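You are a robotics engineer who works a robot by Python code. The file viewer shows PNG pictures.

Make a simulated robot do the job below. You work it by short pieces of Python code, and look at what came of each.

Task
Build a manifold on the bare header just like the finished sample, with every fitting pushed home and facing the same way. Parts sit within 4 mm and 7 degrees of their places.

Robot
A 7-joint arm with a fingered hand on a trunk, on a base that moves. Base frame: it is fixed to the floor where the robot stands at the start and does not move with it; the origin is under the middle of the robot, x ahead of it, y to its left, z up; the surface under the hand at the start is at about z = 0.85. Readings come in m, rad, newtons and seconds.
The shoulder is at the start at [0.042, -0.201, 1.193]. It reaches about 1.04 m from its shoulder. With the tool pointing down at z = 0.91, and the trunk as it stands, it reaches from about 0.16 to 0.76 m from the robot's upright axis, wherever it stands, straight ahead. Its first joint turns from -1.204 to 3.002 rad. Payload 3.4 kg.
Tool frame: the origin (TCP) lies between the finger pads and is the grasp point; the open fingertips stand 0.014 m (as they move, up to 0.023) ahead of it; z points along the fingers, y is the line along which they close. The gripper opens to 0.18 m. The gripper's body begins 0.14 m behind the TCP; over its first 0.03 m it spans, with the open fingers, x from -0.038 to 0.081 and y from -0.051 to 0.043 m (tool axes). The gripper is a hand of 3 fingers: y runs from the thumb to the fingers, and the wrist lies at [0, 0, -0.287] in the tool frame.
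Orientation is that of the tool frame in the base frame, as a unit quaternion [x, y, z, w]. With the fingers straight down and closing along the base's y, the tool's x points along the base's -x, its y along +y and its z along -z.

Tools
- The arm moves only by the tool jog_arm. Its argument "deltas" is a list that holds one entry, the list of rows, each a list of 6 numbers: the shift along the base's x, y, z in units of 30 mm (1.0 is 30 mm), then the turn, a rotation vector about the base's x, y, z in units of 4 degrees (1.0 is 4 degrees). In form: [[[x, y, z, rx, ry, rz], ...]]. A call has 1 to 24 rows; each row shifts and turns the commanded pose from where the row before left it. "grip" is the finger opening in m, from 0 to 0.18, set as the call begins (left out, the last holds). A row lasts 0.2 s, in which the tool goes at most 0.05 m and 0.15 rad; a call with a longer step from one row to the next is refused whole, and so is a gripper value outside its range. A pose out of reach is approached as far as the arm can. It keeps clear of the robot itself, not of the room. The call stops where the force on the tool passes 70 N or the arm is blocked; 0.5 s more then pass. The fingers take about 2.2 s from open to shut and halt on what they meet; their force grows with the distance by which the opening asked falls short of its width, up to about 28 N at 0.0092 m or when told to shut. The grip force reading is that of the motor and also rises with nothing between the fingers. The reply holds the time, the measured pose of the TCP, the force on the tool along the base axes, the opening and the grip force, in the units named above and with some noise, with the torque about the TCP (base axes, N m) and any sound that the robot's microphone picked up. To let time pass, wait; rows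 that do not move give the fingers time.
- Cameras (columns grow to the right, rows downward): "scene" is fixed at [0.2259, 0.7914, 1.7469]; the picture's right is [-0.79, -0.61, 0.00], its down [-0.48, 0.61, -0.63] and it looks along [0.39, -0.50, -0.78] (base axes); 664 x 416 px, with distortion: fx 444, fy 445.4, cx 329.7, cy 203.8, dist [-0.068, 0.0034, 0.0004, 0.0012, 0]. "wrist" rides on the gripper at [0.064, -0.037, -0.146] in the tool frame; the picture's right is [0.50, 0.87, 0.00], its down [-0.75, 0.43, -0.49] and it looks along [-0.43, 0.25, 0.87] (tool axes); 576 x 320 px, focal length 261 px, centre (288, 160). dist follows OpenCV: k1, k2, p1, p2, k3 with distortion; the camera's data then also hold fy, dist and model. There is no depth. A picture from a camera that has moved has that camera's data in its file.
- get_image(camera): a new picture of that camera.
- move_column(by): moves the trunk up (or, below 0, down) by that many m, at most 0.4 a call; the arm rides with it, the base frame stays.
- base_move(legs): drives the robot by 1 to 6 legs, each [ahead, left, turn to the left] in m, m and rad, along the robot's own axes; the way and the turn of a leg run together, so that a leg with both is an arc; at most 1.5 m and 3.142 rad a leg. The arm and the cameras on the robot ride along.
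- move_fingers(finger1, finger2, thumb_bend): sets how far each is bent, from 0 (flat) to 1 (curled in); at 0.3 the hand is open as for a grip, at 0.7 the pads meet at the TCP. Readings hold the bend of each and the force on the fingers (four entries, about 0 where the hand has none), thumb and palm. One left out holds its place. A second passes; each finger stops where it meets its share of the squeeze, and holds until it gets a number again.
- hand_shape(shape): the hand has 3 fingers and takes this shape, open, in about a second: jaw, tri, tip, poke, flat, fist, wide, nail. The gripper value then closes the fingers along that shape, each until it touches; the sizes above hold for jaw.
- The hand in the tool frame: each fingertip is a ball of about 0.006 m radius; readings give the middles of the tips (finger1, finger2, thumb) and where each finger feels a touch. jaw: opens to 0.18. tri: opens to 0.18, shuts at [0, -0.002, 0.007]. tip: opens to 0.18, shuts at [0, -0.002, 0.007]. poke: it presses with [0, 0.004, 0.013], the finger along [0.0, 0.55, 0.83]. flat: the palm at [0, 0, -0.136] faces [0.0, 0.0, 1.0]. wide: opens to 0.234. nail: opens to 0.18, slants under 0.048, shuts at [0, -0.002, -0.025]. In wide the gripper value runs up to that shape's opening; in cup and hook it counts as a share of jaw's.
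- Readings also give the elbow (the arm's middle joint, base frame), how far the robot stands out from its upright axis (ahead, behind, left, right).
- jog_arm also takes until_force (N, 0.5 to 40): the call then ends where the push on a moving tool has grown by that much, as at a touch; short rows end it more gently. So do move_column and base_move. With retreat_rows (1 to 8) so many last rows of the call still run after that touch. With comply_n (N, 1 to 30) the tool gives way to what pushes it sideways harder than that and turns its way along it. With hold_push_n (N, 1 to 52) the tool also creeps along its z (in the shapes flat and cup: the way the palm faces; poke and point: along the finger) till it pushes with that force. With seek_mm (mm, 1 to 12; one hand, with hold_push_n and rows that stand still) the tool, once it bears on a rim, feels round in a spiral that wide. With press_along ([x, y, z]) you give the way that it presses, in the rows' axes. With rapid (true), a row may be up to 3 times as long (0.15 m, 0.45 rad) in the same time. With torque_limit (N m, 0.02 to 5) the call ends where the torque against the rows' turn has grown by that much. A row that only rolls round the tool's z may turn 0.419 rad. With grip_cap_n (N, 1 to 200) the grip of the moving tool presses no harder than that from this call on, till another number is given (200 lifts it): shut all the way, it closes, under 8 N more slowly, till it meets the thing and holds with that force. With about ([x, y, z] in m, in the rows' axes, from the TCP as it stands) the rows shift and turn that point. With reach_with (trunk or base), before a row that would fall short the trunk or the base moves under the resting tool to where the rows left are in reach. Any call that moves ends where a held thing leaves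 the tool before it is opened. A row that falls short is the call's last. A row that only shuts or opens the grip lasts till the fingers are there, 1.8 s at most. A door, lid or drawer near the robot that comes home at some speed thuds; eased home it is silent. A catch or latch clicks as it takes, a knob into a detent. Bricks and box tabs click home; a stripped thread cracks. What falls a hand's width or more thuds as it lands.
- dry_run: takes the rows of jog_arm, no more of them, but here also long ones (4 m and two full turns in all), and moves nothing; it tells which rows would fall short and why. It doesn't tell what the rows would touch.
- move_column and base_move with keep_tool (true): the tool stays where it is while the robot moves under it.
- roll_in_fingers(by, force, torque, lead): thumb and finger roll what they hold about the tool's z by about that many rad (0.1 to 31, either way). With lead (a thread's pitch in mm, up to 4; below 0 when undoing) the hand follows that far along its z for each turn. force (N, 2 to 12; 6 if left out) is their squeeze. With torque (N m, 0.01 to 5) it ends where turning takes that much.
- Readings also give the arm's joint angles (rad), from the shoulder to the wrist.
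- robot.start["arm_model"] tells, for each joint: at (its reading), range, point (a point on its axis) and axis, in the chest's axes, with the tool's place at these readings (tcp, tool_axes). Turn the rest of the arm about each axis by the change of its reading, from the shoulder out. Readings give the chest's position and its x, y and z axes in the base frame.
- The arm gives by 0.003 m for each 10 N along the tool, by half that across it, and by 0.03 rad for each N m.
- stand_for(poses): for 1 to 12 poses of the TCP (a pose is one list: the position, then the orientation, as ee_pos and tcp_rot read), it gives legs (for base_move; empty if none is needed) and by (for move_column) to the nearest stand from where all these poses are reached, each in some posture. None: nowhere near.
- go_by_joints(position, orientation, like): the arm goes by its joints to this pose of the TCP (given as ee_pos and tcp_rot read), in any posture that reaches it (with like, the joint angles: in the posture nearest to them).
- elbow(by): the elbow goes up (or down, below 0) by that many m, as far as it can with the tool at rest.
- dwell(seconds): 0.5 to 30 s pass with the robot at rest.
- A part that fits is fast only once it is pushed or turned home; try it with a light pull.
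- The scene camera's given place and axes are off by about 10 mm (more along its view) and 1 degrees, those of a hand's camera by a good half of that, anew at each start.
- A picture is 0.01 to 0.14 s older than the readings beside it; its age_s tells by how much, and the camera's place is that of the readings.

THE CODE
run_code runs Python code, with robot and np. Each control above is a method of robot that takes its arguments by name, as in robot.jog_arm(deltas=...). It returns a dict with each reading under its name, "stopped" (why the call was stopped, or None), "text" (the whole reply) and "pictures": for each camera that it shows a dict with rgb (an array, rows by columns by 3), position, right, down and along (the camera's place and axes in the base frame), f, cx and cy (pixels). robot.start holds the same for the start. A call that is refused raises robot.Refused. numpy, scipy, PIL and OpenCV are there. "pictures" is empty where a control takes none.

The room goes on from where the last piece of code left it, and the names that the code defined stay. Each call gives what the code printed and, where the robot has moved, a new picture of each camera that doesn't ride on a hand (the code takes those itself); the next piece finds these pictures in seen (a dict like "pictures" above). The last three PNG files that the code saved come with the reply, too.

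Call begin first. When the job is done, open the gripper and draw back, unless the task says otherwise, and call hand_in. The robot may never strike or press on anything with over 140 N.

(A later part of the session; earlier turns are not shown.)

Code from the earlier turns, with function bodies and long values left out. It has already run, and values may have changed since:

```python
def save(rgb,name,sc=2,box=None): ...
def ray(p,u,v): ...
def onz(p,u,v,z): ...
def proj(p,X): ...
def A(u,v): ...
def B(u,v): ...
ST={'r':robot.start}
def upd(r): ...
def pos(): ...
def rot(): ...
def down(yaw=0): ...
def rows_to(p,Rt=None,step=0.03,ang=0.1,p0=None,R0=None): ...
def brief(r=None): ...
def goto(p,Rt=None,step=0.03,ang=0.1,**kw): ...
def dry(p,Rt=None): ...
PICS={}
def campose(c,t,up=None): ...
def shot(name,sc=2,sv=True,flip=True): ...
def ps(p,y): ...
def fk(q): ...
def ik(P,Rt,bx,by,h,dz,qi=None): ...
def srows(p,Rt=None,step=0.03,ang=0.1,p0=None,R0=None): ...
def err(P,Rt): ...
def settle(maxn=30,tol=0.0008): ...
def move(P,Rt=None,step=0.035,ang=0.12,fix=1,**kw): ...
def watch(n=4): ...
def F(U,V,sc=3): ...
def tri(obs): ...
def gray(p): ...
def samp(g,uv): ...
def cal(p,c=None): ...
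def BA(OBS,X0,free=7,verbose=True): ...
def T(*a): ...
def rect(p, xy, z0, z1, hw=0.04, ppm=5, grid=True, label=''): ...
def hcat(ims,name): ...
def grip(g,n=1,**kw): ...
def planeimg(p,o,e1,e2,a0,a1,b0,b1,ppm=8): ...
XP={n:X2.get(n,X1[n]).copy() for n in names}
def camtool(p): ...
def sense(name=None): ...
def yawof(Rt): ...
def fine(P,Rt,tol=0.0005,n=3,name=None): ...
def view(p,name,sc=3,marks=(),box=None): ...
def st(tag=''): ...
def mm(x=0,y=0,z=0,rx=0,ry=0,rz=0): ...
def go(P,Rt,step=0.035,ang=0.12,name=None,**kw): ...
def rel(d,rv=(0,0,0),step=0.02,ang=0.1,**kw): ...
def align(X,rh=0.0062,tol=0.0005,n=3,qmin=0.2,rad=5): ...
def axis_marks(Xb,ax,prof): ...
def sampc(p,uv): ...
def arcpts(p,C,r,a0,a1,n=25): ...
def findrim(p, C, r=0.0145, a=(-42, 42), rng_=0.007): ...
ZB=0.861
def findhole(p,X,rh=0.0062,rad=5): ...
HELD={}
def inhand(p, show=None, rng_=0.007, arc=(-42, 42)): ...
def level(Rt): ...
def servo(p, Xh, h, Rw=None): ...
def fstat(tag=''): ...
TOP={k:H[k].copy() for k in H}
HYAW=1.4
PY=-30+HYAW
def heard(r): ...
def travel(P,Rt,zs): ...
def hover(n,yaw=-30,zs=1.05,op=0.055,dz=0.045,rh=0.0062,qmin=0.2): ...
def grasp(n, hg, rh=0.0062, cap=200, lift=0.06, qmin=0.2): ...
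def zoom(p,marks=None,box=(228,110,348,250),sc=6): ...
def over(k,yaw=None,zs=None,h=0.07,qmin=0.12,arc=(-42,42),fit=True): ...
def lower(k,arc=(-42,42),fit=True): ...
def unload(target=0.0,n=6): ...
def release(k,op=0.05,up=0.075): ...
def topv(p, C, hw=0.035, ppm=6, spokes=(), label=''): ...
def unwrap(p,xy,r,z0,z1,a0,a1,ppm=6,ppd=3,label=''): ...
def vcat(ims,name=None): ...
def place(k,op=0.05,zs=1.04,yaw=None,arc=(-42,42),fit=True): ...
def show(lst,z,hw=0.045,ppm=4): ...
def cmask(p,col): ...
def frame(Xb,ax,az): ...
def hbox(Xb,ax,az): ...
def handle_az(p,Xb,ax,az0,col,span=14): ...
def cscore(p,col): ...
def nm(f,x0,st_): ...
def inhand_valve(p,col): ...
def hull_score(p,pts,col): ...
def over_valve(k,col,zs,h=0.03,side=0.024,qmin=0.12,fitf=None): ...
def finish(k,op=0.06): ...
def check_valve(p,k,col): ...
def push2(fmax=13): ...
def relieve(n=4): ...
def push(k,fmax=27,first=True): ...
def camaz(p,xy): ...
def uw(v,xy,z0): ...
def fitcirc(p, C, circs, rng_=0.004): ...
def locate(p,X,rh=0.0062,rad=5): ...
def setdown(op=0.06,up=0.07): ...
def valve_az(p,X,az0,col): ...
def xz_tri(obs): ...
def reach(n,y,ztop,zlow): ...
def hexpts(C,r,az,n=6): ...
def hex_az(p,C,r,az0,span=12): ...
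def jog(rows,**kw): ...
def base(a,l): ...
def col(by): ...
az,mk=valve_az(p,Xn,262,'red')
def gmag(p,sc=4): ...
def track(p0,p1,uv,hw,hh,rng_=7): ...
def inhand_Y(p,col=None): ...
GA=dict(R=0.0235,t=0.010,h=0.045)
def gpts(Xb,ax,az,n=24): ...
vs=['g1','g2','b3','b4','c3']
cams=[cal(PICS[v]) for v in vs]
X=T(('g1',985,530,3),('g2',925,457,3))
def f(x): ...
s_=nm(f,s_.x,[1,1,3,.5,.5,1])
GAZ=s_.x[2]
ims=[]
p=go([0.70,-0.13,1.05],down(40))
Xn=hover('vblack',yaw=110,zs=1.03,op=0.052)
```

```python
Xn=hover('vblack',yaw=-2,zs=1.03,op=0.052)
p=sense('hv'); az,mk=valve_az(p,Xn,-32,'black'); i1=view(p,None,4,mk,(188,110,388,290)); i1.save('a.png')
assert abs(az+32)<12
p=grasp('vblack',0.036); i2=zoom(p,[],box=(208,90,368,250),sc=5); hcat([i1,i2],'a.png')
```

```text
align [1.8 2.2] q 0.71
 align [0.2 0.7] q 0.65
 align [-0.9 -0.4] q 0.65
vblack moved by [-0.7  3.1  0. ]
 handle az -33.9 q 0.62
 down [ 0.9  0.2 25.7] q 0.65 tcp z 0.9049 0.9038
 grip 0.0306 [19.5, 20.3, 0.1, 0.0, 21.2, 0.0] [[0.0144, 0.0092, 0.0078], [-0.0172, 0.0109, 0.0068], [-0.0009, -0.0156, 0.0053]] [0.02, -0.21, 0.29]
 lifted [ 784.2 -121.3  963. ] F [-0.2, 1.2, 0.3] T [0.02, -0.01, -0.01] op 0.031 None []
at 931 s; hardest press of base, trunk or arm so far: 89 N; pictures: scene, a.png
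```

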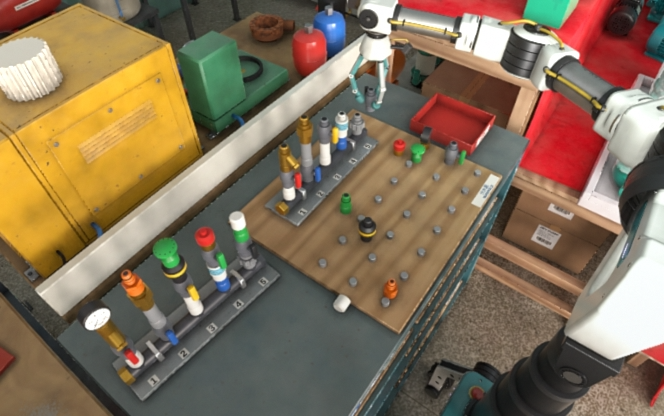

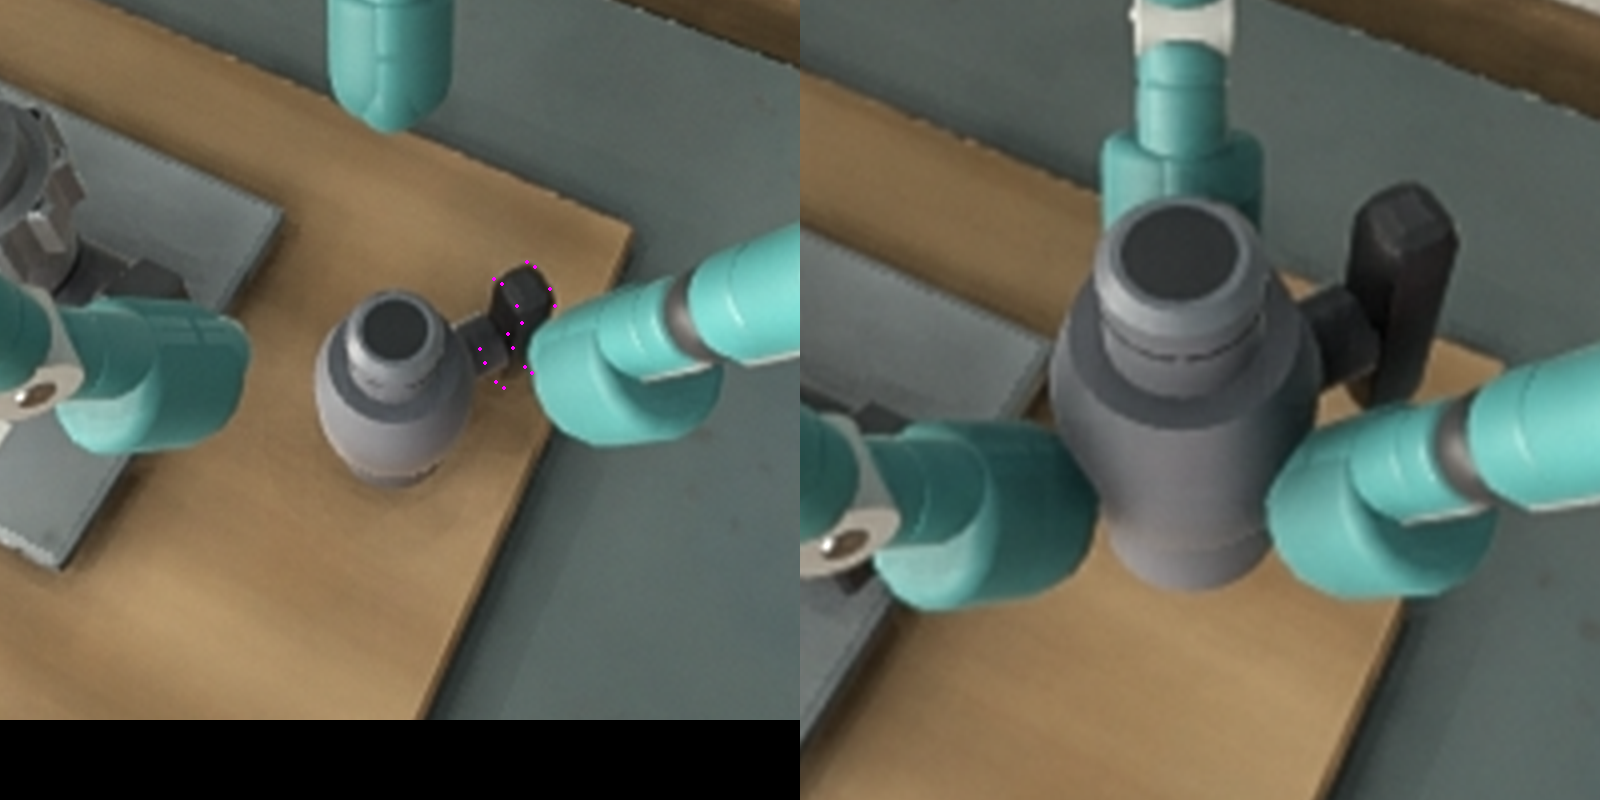

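```python
rel([-0.01,0,0.075]); p=go([0.64,-0.06,1.04],down(-60)); p=go([0.553,0.08,1.0],down(-148)); inhand(p,rng_=0.003); print(ST['r']['joint angles'])
servo(p,np.r_[0.553,0.079,ZB],0.05,down(-148))
X=setdown(0.055,up=0.085); XP['vblack']=np.r_[X[:2],0.931]
Xn=hover('vblack',yaw=-30,zs=0.985,op=0.055)
p=sense('hv'); az,mk=valve_az(p,Xn,180,'black'); view(p,'a',5,mk,(168,110,408,290))
```

```text
inhand t [ -3.2   0.7 -26.8] b [-1.9  0.7 43.2] world tilt [-0.7 -0.5] q 0.69 42
[1.449, 0.869, -1.319, 2.135, 1.562, -1.742, 2.264]
STOPPED stopped in row 11: the force on the tool changed by as much as was asked; the commanded pose now lies on the row's line, as far along as the tool got
 set [556.6  81.9 902.1] F [-0.19, -0.24, 1.29] T [0.04, 0.01, 0.0] op 0.031 None []
 align [1.  1.2] q 0.68
 align [0.8 0.2] q 0.67
 align [0.3 0.4] q 0.66
vblack moved by [0.3 1.1 0. ]
 handle az 180.5 q 0.60
at 962 s; hardest press of base, trunk or arm so far: 89 N; pictures: scene, a.png
```

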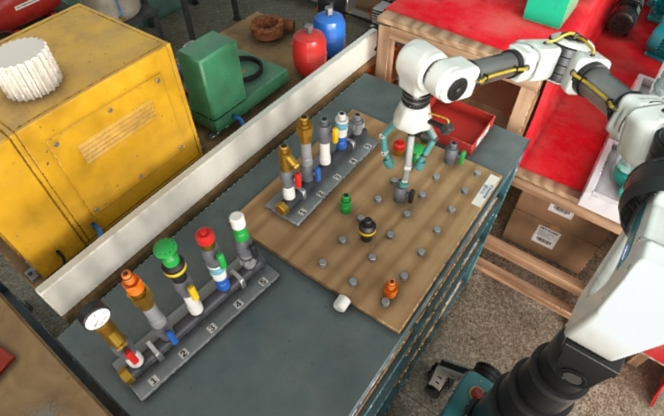

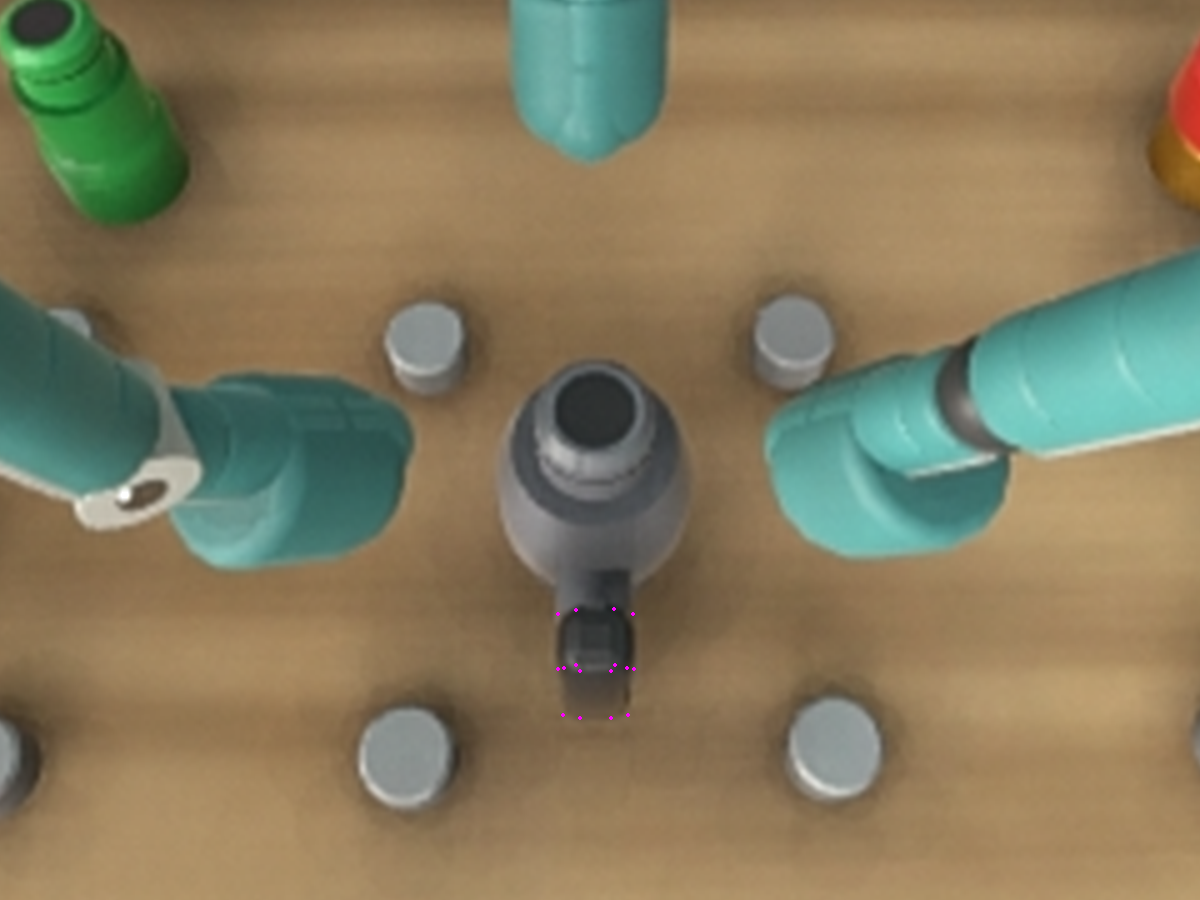

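```python
p=grasp('vblack',0.036); HELD['daz']=az-yawof(p['tcprot']); inhand_valve(p,'black'); i1=zoom(p,box=(228,100,348,280),sc=5)
rel([0,0,0.05]); p=go([0.65,-0.05,1.078],down(-29))
i2=over_valve(5,'black',1.075,side=-0.026)
hcat([i1,i2,zoom(HELD['p'],box=(228,100,348,280),sc=5)],'a.png')
```

```text
down [-0.6 -0.4 27.8] q 0.68 tcp z 0.9032 0.9033
 grip 0.0333 [16.7, 17.9, 0.1, 0.0, 18.0, 0.1] [[0.0135, 0.0078, 0.0064], [-0.016, 0.0096, 0.0069], [-0.001, -0.0177, 0.0068]] [-0.21, -0.35, -0.22]
 lifted [554.1  82.2 962.6] F [-0.7, -0.3, -0.3] T [-0.01, 0.04, -0.02] op 0.0333 None []
 inhand t [ -2.3  -0.1 -27.4] b [-2.7 -0.8 42.6] world tilt [0.3 0.7] az 182.3 daz 212.0 q 0.60 0.71
 inhand t [ -2.1  -0.9 -27.4] b [-1.2 -0.2 42.6] world tilt [ 0.2 -0.9] az 182.6 daz 213.6 q 0.68 0.61
 port [0.9 1.4 0. ] q 0.97
 inhand t [ -2.1  -1.  -27.4] b [-1.4 -1.3 42.6] world tilt [0.3 0.8] az 180.5 daz 212.5 q 0.67 0.71
 rel [  1.    0.8 -30.5]
at 980 s; hardest press of base, trunk or arm so far: 89 N; pictures: scene, a.png
```

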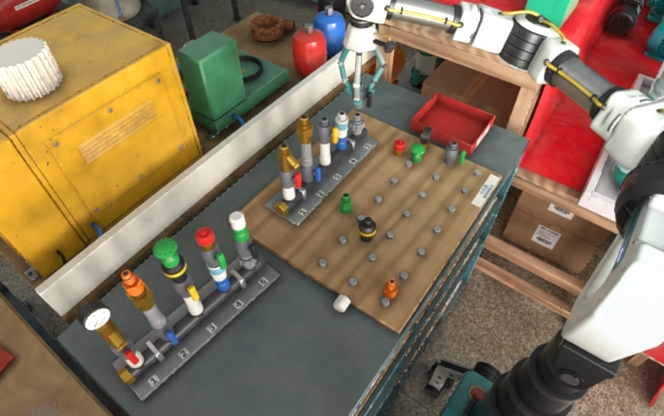

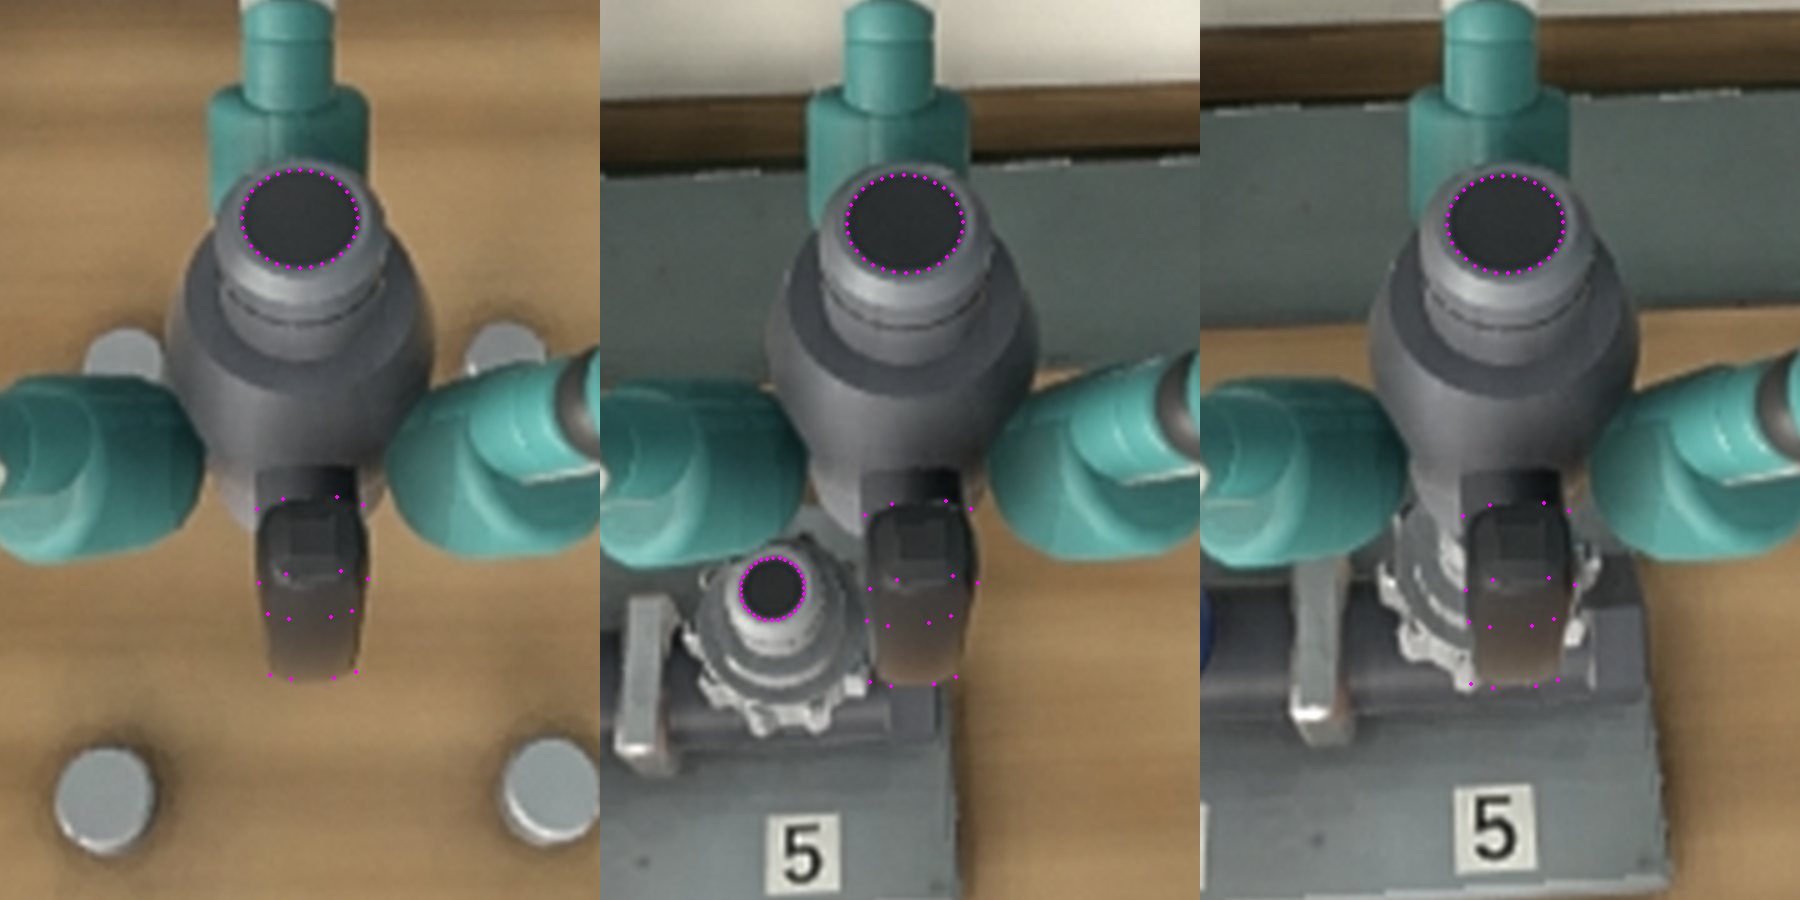

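```python
p=finish(5,op=0.052); check_valve(p,5,'black').save('a.png')
```

```text
near [ 0.1  0.2 -4.7]
  d 3.9 F [0.05, 0.37, 2.42] []
  d 5.3 F [-0.31  0.4   3.93] []
  d 6.2 F [-0.4   0.18  5.49] []
  d 8.5 F [-0.44  0.15  4.37] []
  d 9.5 F [-0.91 -0.02  6.8 ] []
  d 9.9 F [-1.1   0.53  8.57] []
  d 10.4 F [-1.45  0.43 10.42] []
  d 11.2 F [-1.36  0.05 12.95] []
  d 12.4 F [-1.62  0.   15.2 ] []
  d 15.1 F [-1.71  0.52 12.54] ['heard: snap']
  d 15.3 F [-2.52  0.17 16.29] []
 pull [-0.36, 0.35, -3.22] rise 0.1 []
 top [0.2 0.7 0. ] q 0.68 [ 0.76931364 -0.02960052  1.01944388]
handle az [182.] -0.6188269351033125
at 1018 s; hardest press of base, trunk or arm so far: 89 N; pictures: scene, a.png
```

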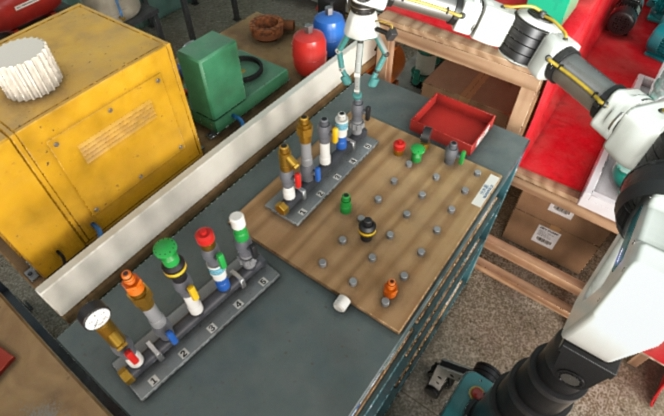

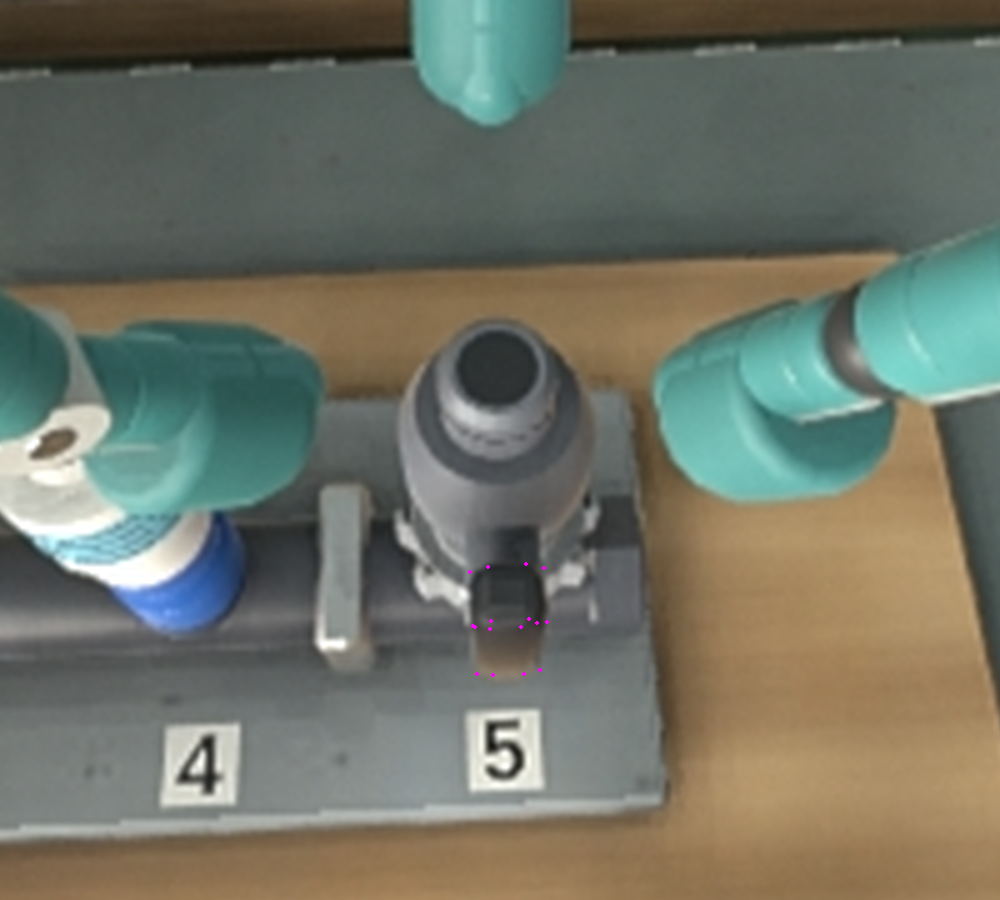

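```python
rel([-0.05,-0.01,0.01])
Xn=hover('vgreen',yaw=-28,zs=1.02,op=0.048)
p=sense('hv'); az,mk=valve_az(p,Xn,182,'green'); view(p,'a',5,mk,(168,60,408,290))
```

```text
align [0.1 0.6] q 0.67
vgreen moved by [1.9 0.3 0. ]
 handle az 181.2 q 0.61
at 1024 s; hardest press of base, trunk or arm so far: 89 N; pictures: scene, a.png
```

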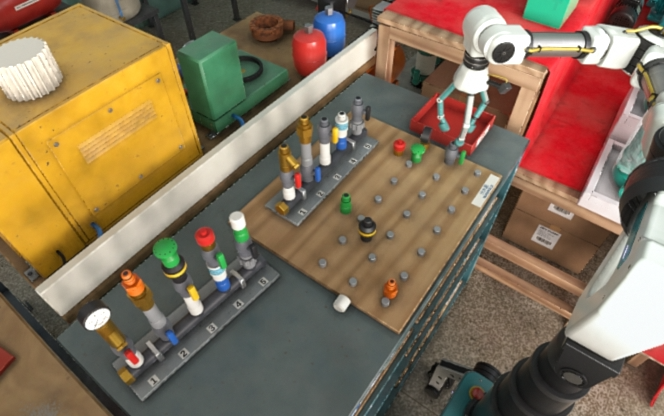

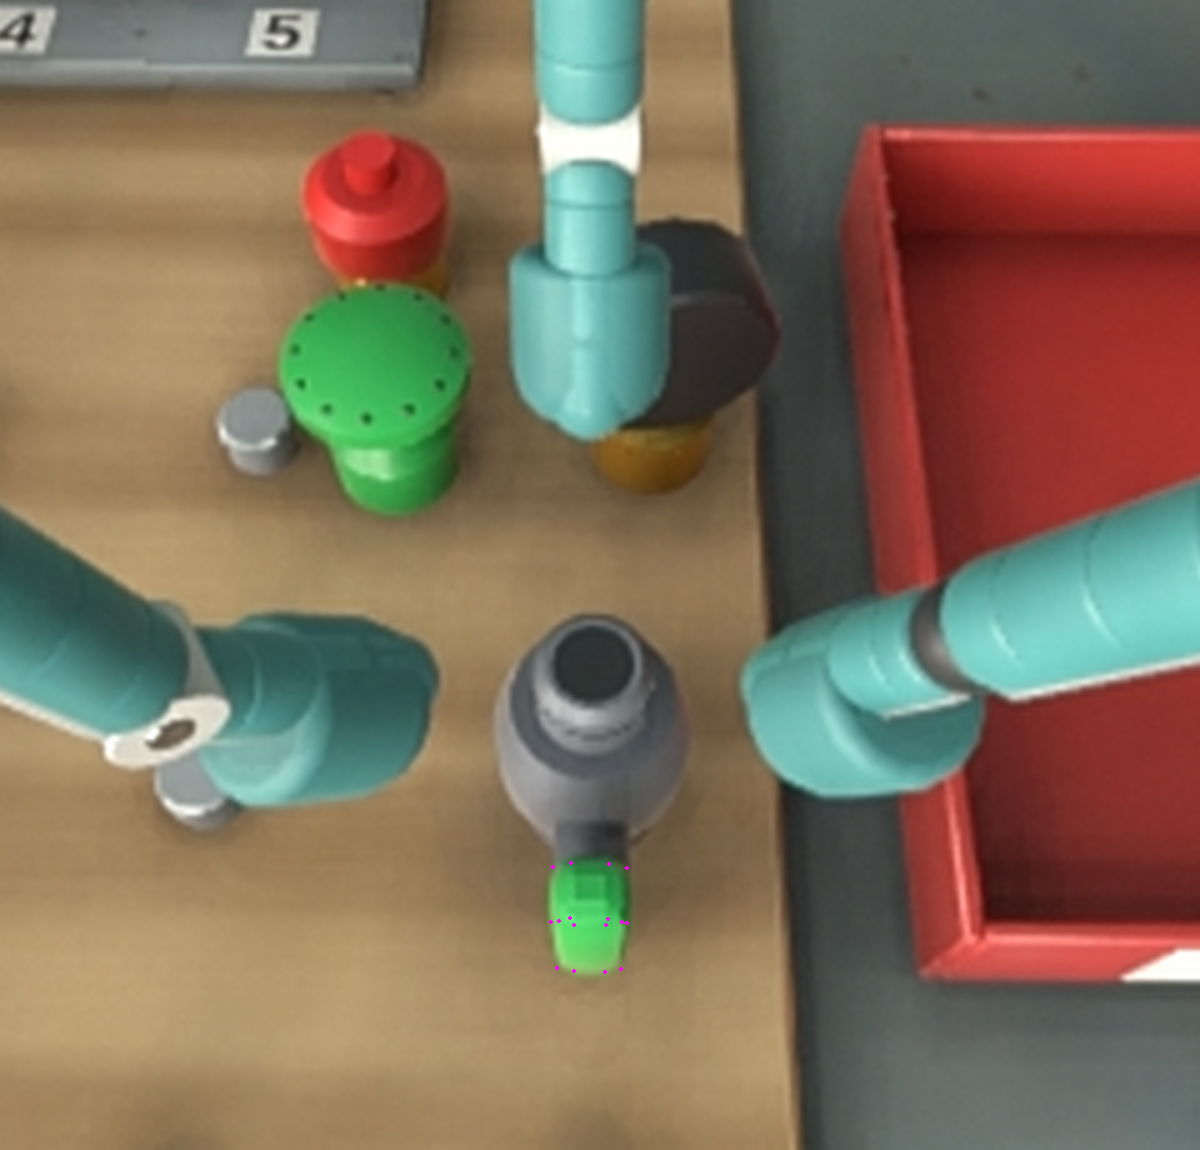

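```python
p=grasp('vgreen',0.036); HELD['daz']=az-yawof(p['tcprot']); inhand_valve(p,'green'); i1=zoom(p,box=(228,100,348,280),sc=5)
rel([0,0,0.05]); p=go([0.64,0.015,1.128],down(-29))
i2=over_valve(4,'green',1.125,side=-0.026)
hcat([i1,i2,zoom(HELD['p'],box=(228,100,348,280),sc=5)],'a.png')
```

```text
down [ 0.2  1.2 26.2] q 0.67 tcp z 0.9047 0.9043
 grip 0.0304 [16.9, 18.5, 0.0, 0.0, 19.6, 0.0] [[0.0154, 0.01, 0.0071], [-0.017, 0.0107, 0.0074], [0.0001, -0.0143, 0.0069]] [0.03, -0.15, 0.0]
 lifted [ 515.  -123.4  964.6] F [-0.1, -0.2, -0.6] T [0.0, -0.01, 0.01] op 0.0306 None []
 inhand t [ -1.2   4.  -26.9] b [-0.4  3.5 43.1] world tilt [0.7 0.2] az 180.8 daz 209.0 q 0.67 0.66
 inhand t [ -1.3   2.7 -26.9] b [-1.2  2.  43.1] world tilt [0.5 0.2] az 179.2 daz 206.8 q 0.67 0.65
 port [0.7 1.  0. ] q 1.21
 inhand t [ -1.2   2.6 -26.9] b [-1.2  3.4 43.1] world tilt [-0.5 -1.1] az 182.7 daz 207.8 q 0.55 0.81
 rel [ -0.2  -0.5 -29.9]
at 1040 s; hardest press of base, trunk or arm so far: 89 N; pictures: scene, a.png
```

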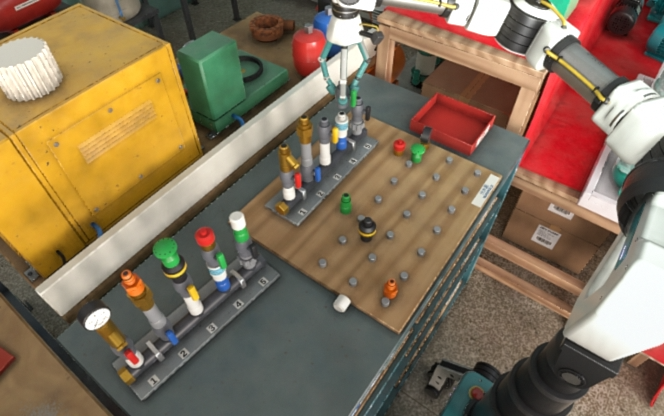

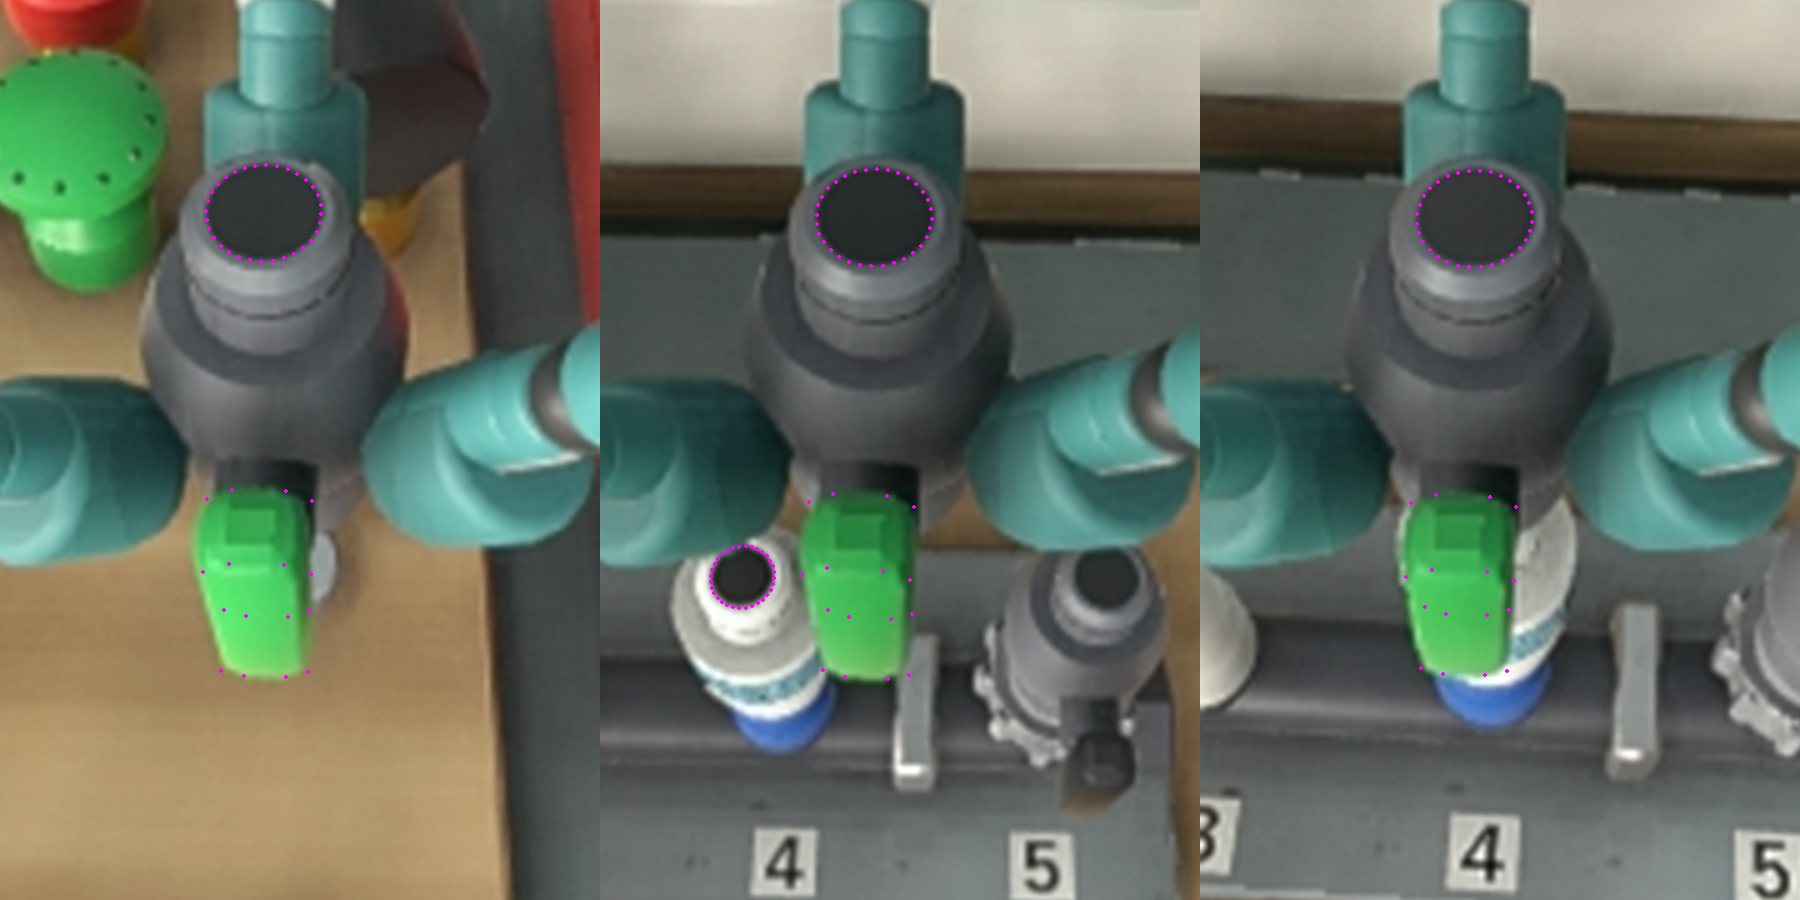

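```python
HELD['b'][1]=0.0027; HELD['daz']=207.6; HELD['Rw']=down(180+HYAW-HELD['daz'])
p=finish(4,op=0.052); check_valve(p,4,'green').save('a.png')
```

```text
near [ 0.7 -1.6 -3.9]
  d 3.1 F [0.16, -0.18, 3.19] []
  d 4.6 F [ 0.35 -0.03  5.  ] []
  d 8.0 F [ 0.11 -0.09  3.96] []
  d 8.4 F [ 0.68 -0.45  6.93] []
  d 10.3 F [ 0.18 -0.82  8.79] []
  d 11.0 F [-0.21 -0.52 11.04] []
  d 11.5 F [-0.34 -0.7  12.59] []
  d 11.0 F [-0.69 -1.09 15.18] []
  d 15.0 F [-0.71 -0.74 12.78] ['heard: snap']
  d 15.2 F [-0.33 -1.23 15.75] []
 pull [-0.02, -0.84, -3.76] rise 0.1 []
 top [0.6 0.5 0. ] q 0.71 [0.76749509 0.04537743 1.07044388]
handle az [180.60546875] -0.7481996633737902
at 1075 s; hardest press of base, trunk or arm so far: 89 N; pictures: scene, a.png
```

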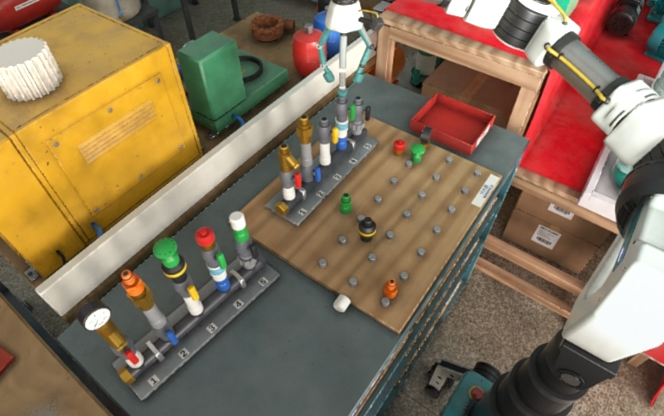

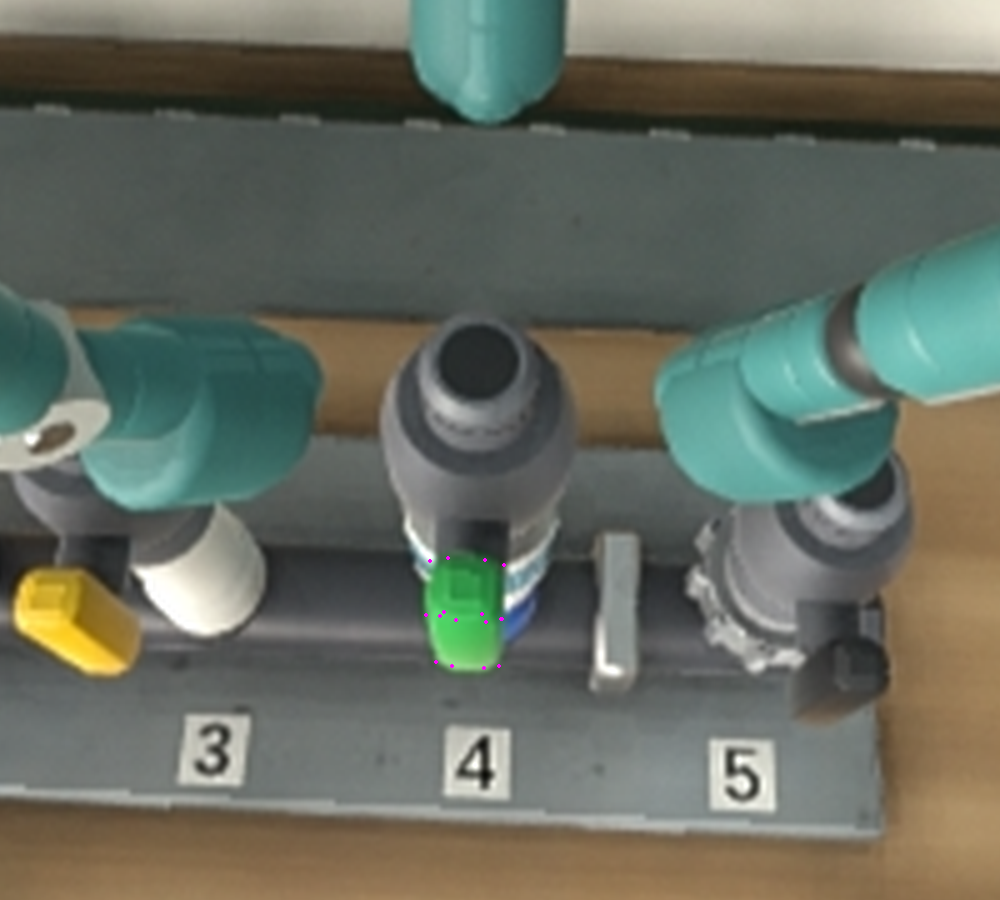

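```python
p=go([0.62,0.08,1.13],down(0)); p=go([0.635,0.19,1.08],down(30))
hover('green',yaw=30,zs=1.0,op=0.048)
p=grasp('green',0.034); inhand(p); zoom(p).save('b.png')
```

```text
align [1.3 2.3] q 0.74
 align [-0.1  0.6] q 0.71
green moved by [1.  2.2 0. ]
 down [-0.6 -0.3 16.6] q 0.73 tcp z 0.9015 0.9018
 grip 0.0216 [17.4, 18.0, 0.1, 0.0, 19.5, 0.0] [[0.0116, 0.0067, 0.0065], [-0.0082, 0.0076, 0.0072], [0.0, -0.0118, 0.0063]] [0.19, 0.09, -0.32]
 lifted [641.4 192.3 960.7] F [0.4, -1.1, 0.3] T [0.01, 0.03, 0.02] op 0.022 None []
 inhand t [  0.6   1.5 -16.2] b [ 0.6 -0.4 40.8] world tilt [-1.1  1.7] q 0.72 51
at 1094 s; hardest press of base, trunk or arm so far: 89 N; pictures: scene, b.png
```

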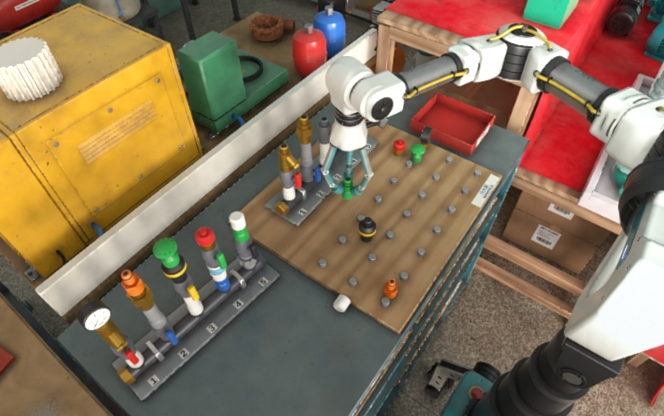

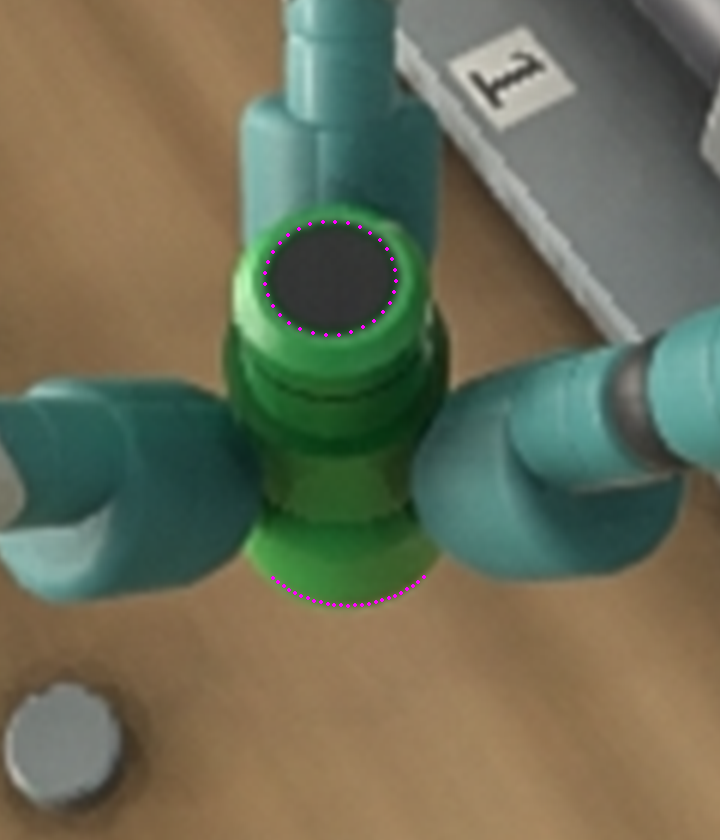

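```python
rel([-0.02,0,0.10]); p=go([0.63,-0.035,1.13],down(-15))
place(5,zs=1.128,yaw=-15,op=0.045)
```

```text
inhand t [  0.3  -1.3 -16.2] b [ 1.8 -0.7 40.8] world tilt [ 1.5 -1. ] q 0.69 48
 port [-0.2  0.7  0. ] q 0.67 rel [  0.5   0.5 -69. ]
 inhand t [  0.2  -1.3 -16.2] b [ 2.1 -0.1 40.8] world tilt [ 0.1 -0.5] q 0.71 46
 port [0.8 0.7 0. ] q 0.64 rel [  0.8  -0.6 -71.9]
 inhand t [  0.4  -1.3 -16.2] b [ 2.4 -0.5 40.8] world tilt [0.1 0.3] q 0.82 48
 near [ 2.2 -0.7 -4.1]
  d 6.9 F [-0.54, 0.0, -0.3] []
  d 6.6 F [-0.72  0.02  0.14] []
  d 9.4 F [-0.63  0.32 -0.09] []
  d 12.2 F [-0.23  0.39  0.2 ] []
  d 14.6 F [-0.36  0.42  0.21] []
  d 15.1 F [-0.55 -0.14  2.47] []
  d 15.0 F [-1.39 -0.58  5.94] ['heard: snap']
  d 15.1 F [-1.82 -0.21  8.01] []
  d 15.3 F [-0.48 -0.2  11.6 ] []
 pull [-0.79, -0.25, -2.94] rise 0.0 []
 top [-0.6  1.   0. ] q 0.86 [ 0.76931364 -0.02960052  1.06144388]
at 1126 s; hardest press of base, trunk or arm so far: 89 N; pictures: scene, a.png
```

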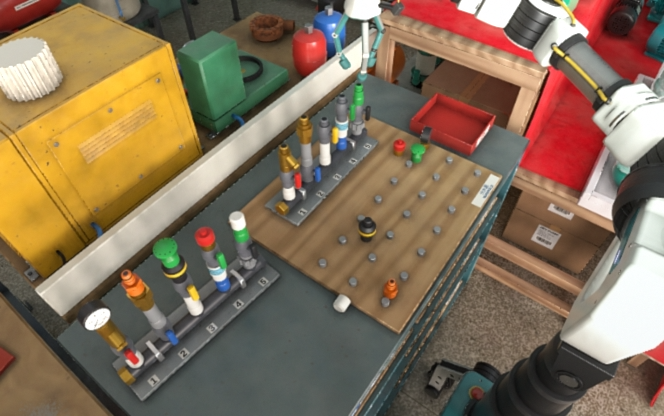

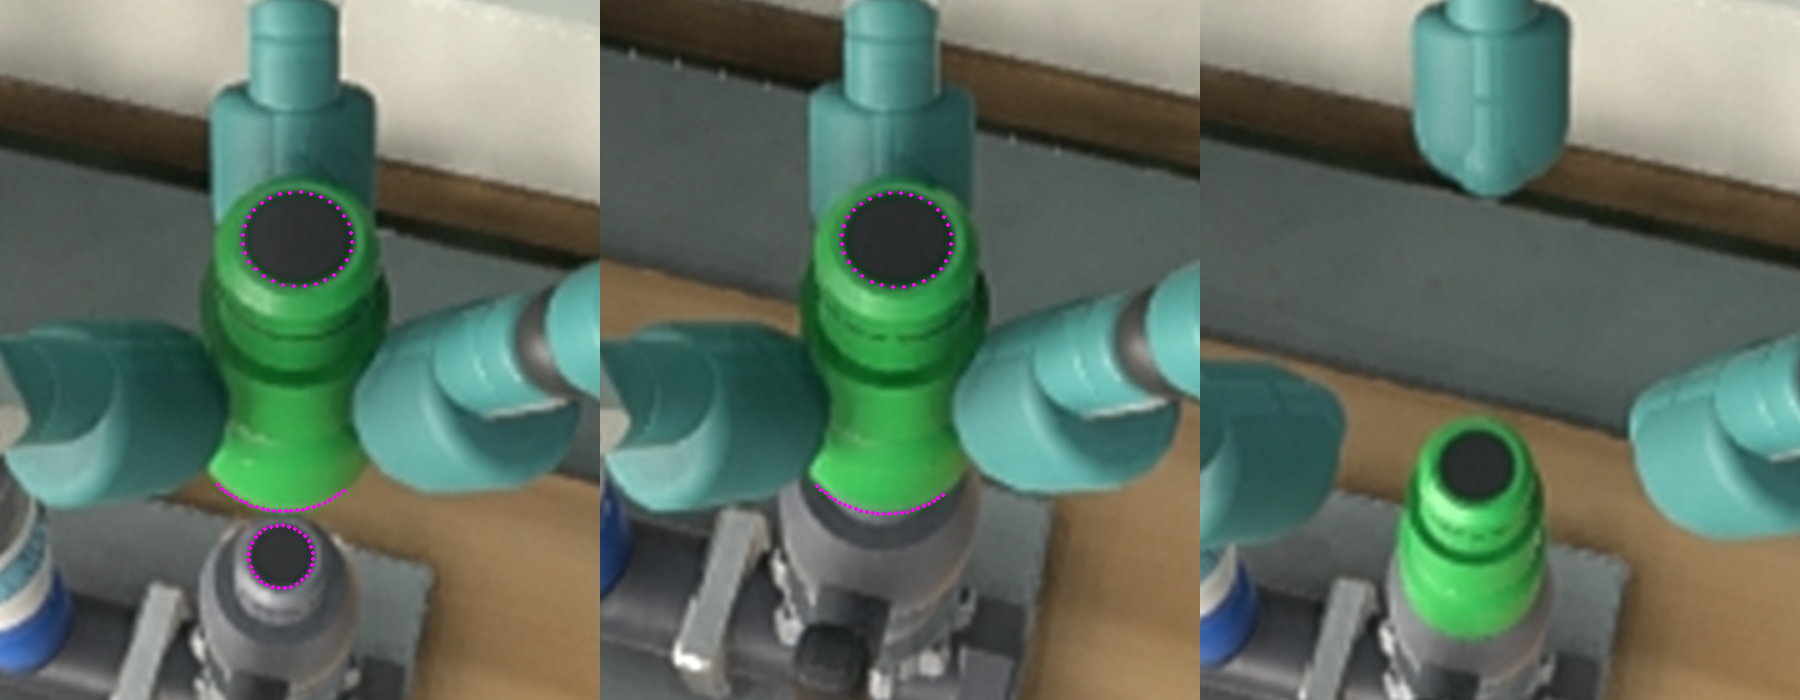

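```python
p=go([0.62,0.0,1.125],down(-30))
hover('reg',yaw=-30,zs=1.02,op=0.06,rh='reg')
p=grasp('reg',0.040,rh='reg'); inhand(p,arc=(-28,28),rng_=0.003); zoom(p,box=(218,100,358,250)).save('b.png')
```

```text
align [-0.4  1.2] q 0.81
 align [ 0.  -0.4] q 0.79
reg moved by [-0.8  1.   0. ]
 down [ 0.2  0.1 22.5] q 0.69 tcp z 0.9074 0.9082
 grip 0.0369 [17.5, 19.0, 0.1, 0.0, 20.1, 0.1] [[0.0171, 0.0107, 0.0064], [-0.0199, 0.0129, 0.0068], [0.0004, -0.0183, 0.0055]] [-0.23, 0.33, -0.01]
 lifted [550.  234.1 967.6] F [-0.3, 0.1, 0.1] T [0.0, 0.0, 0.01] op 0.0367 None []
 inhand t [ -1.4   1.1 -22.1] b [-1.7  1.1 46.9] world tilt [-0.2  0.6] q 0.94 59
at 1143 s; hardest press of base, trunk or arm so far: 89 N; pictures: scene, b.png
```

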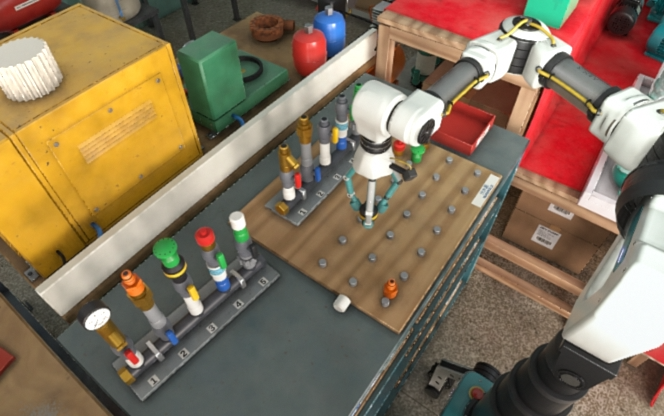

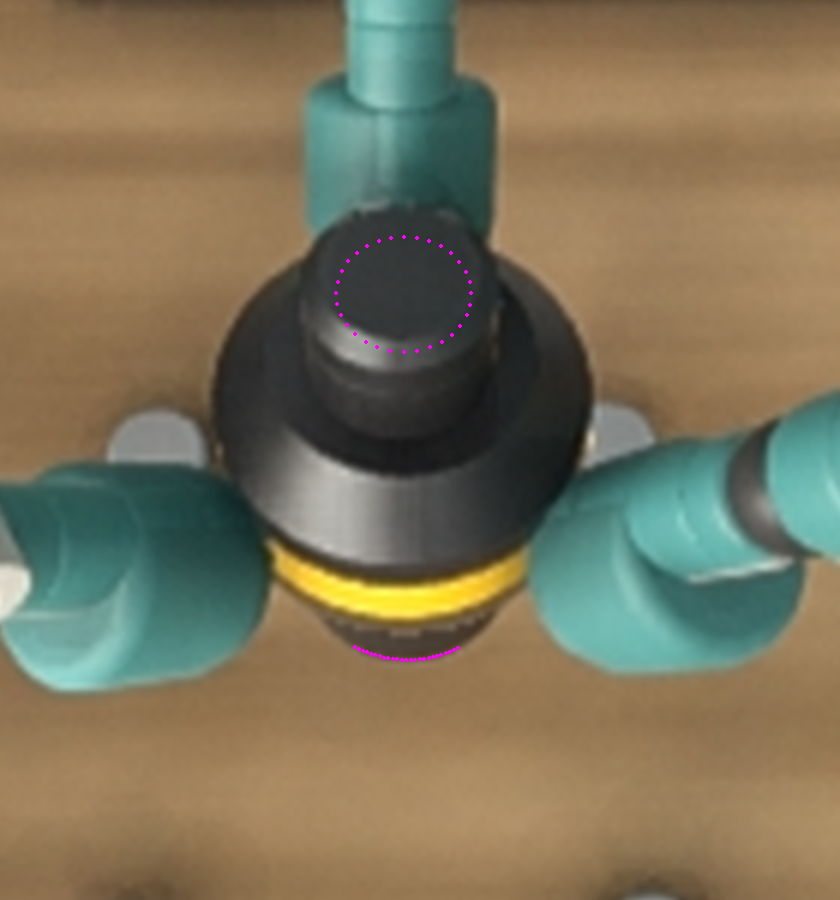

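```python
HELD['L']=0.070; HELD['b'][1]=0.0005; HELD['t'][1]=0.0005; TOP[3][:2]+=[0.0007,0.0007]
rel([0,0,0.08]); p=go([0.63,0.12,1.165],down(PY))
place(3,zs=1.16,op=0.056,fit=False); print(ST['r']['joint angles'],ST['r']['chest position'])
```

```text
port [0.2 1.3 0. ] q 0.73 rel [ -1.5   2.3 -69.4]
 port [-1.3  0.6  0. ] q 0.71 rel [  0.2  -0.1 -69.3]
 near [-0.7  1.1 -5.5]
  d 4.5 F [0.38, -0.82, -0.36] []
  d 6.9 F [-0.06 -0.93  0.32] []
  d 8.6 F [-0.06 -1.61  0.35] []
  d 11.1 F [ 0.17 -1.27 -0.03] []
  d 13.1 F [-0.6  -1.29  0.27] []
  d 14.2 F [-0.41 -1.41  0.48] []
  d 14.4 F [-0.14 -1.84  4.12] ['heard: snap']
  d 15.2 F [-0.42 -0.63  6.68] []
  d 15.4 F [-0.83 -1.3   9.31] []
 pull [0.22, -0.46, -3.75] rise 0.2 []
 top [-1.4  0.6  0. ] q 0.62 [0.76637654 0.12105538 1.10244388]
[1.894, 0.326, -1.543, 1.045, 1.751, -1.812, -0.333] [0.0668, 0.258, 1.2481]
at 1189 s; hardest press of base, trunk or arm so far: 89 N; pictures: scene, a.png
```

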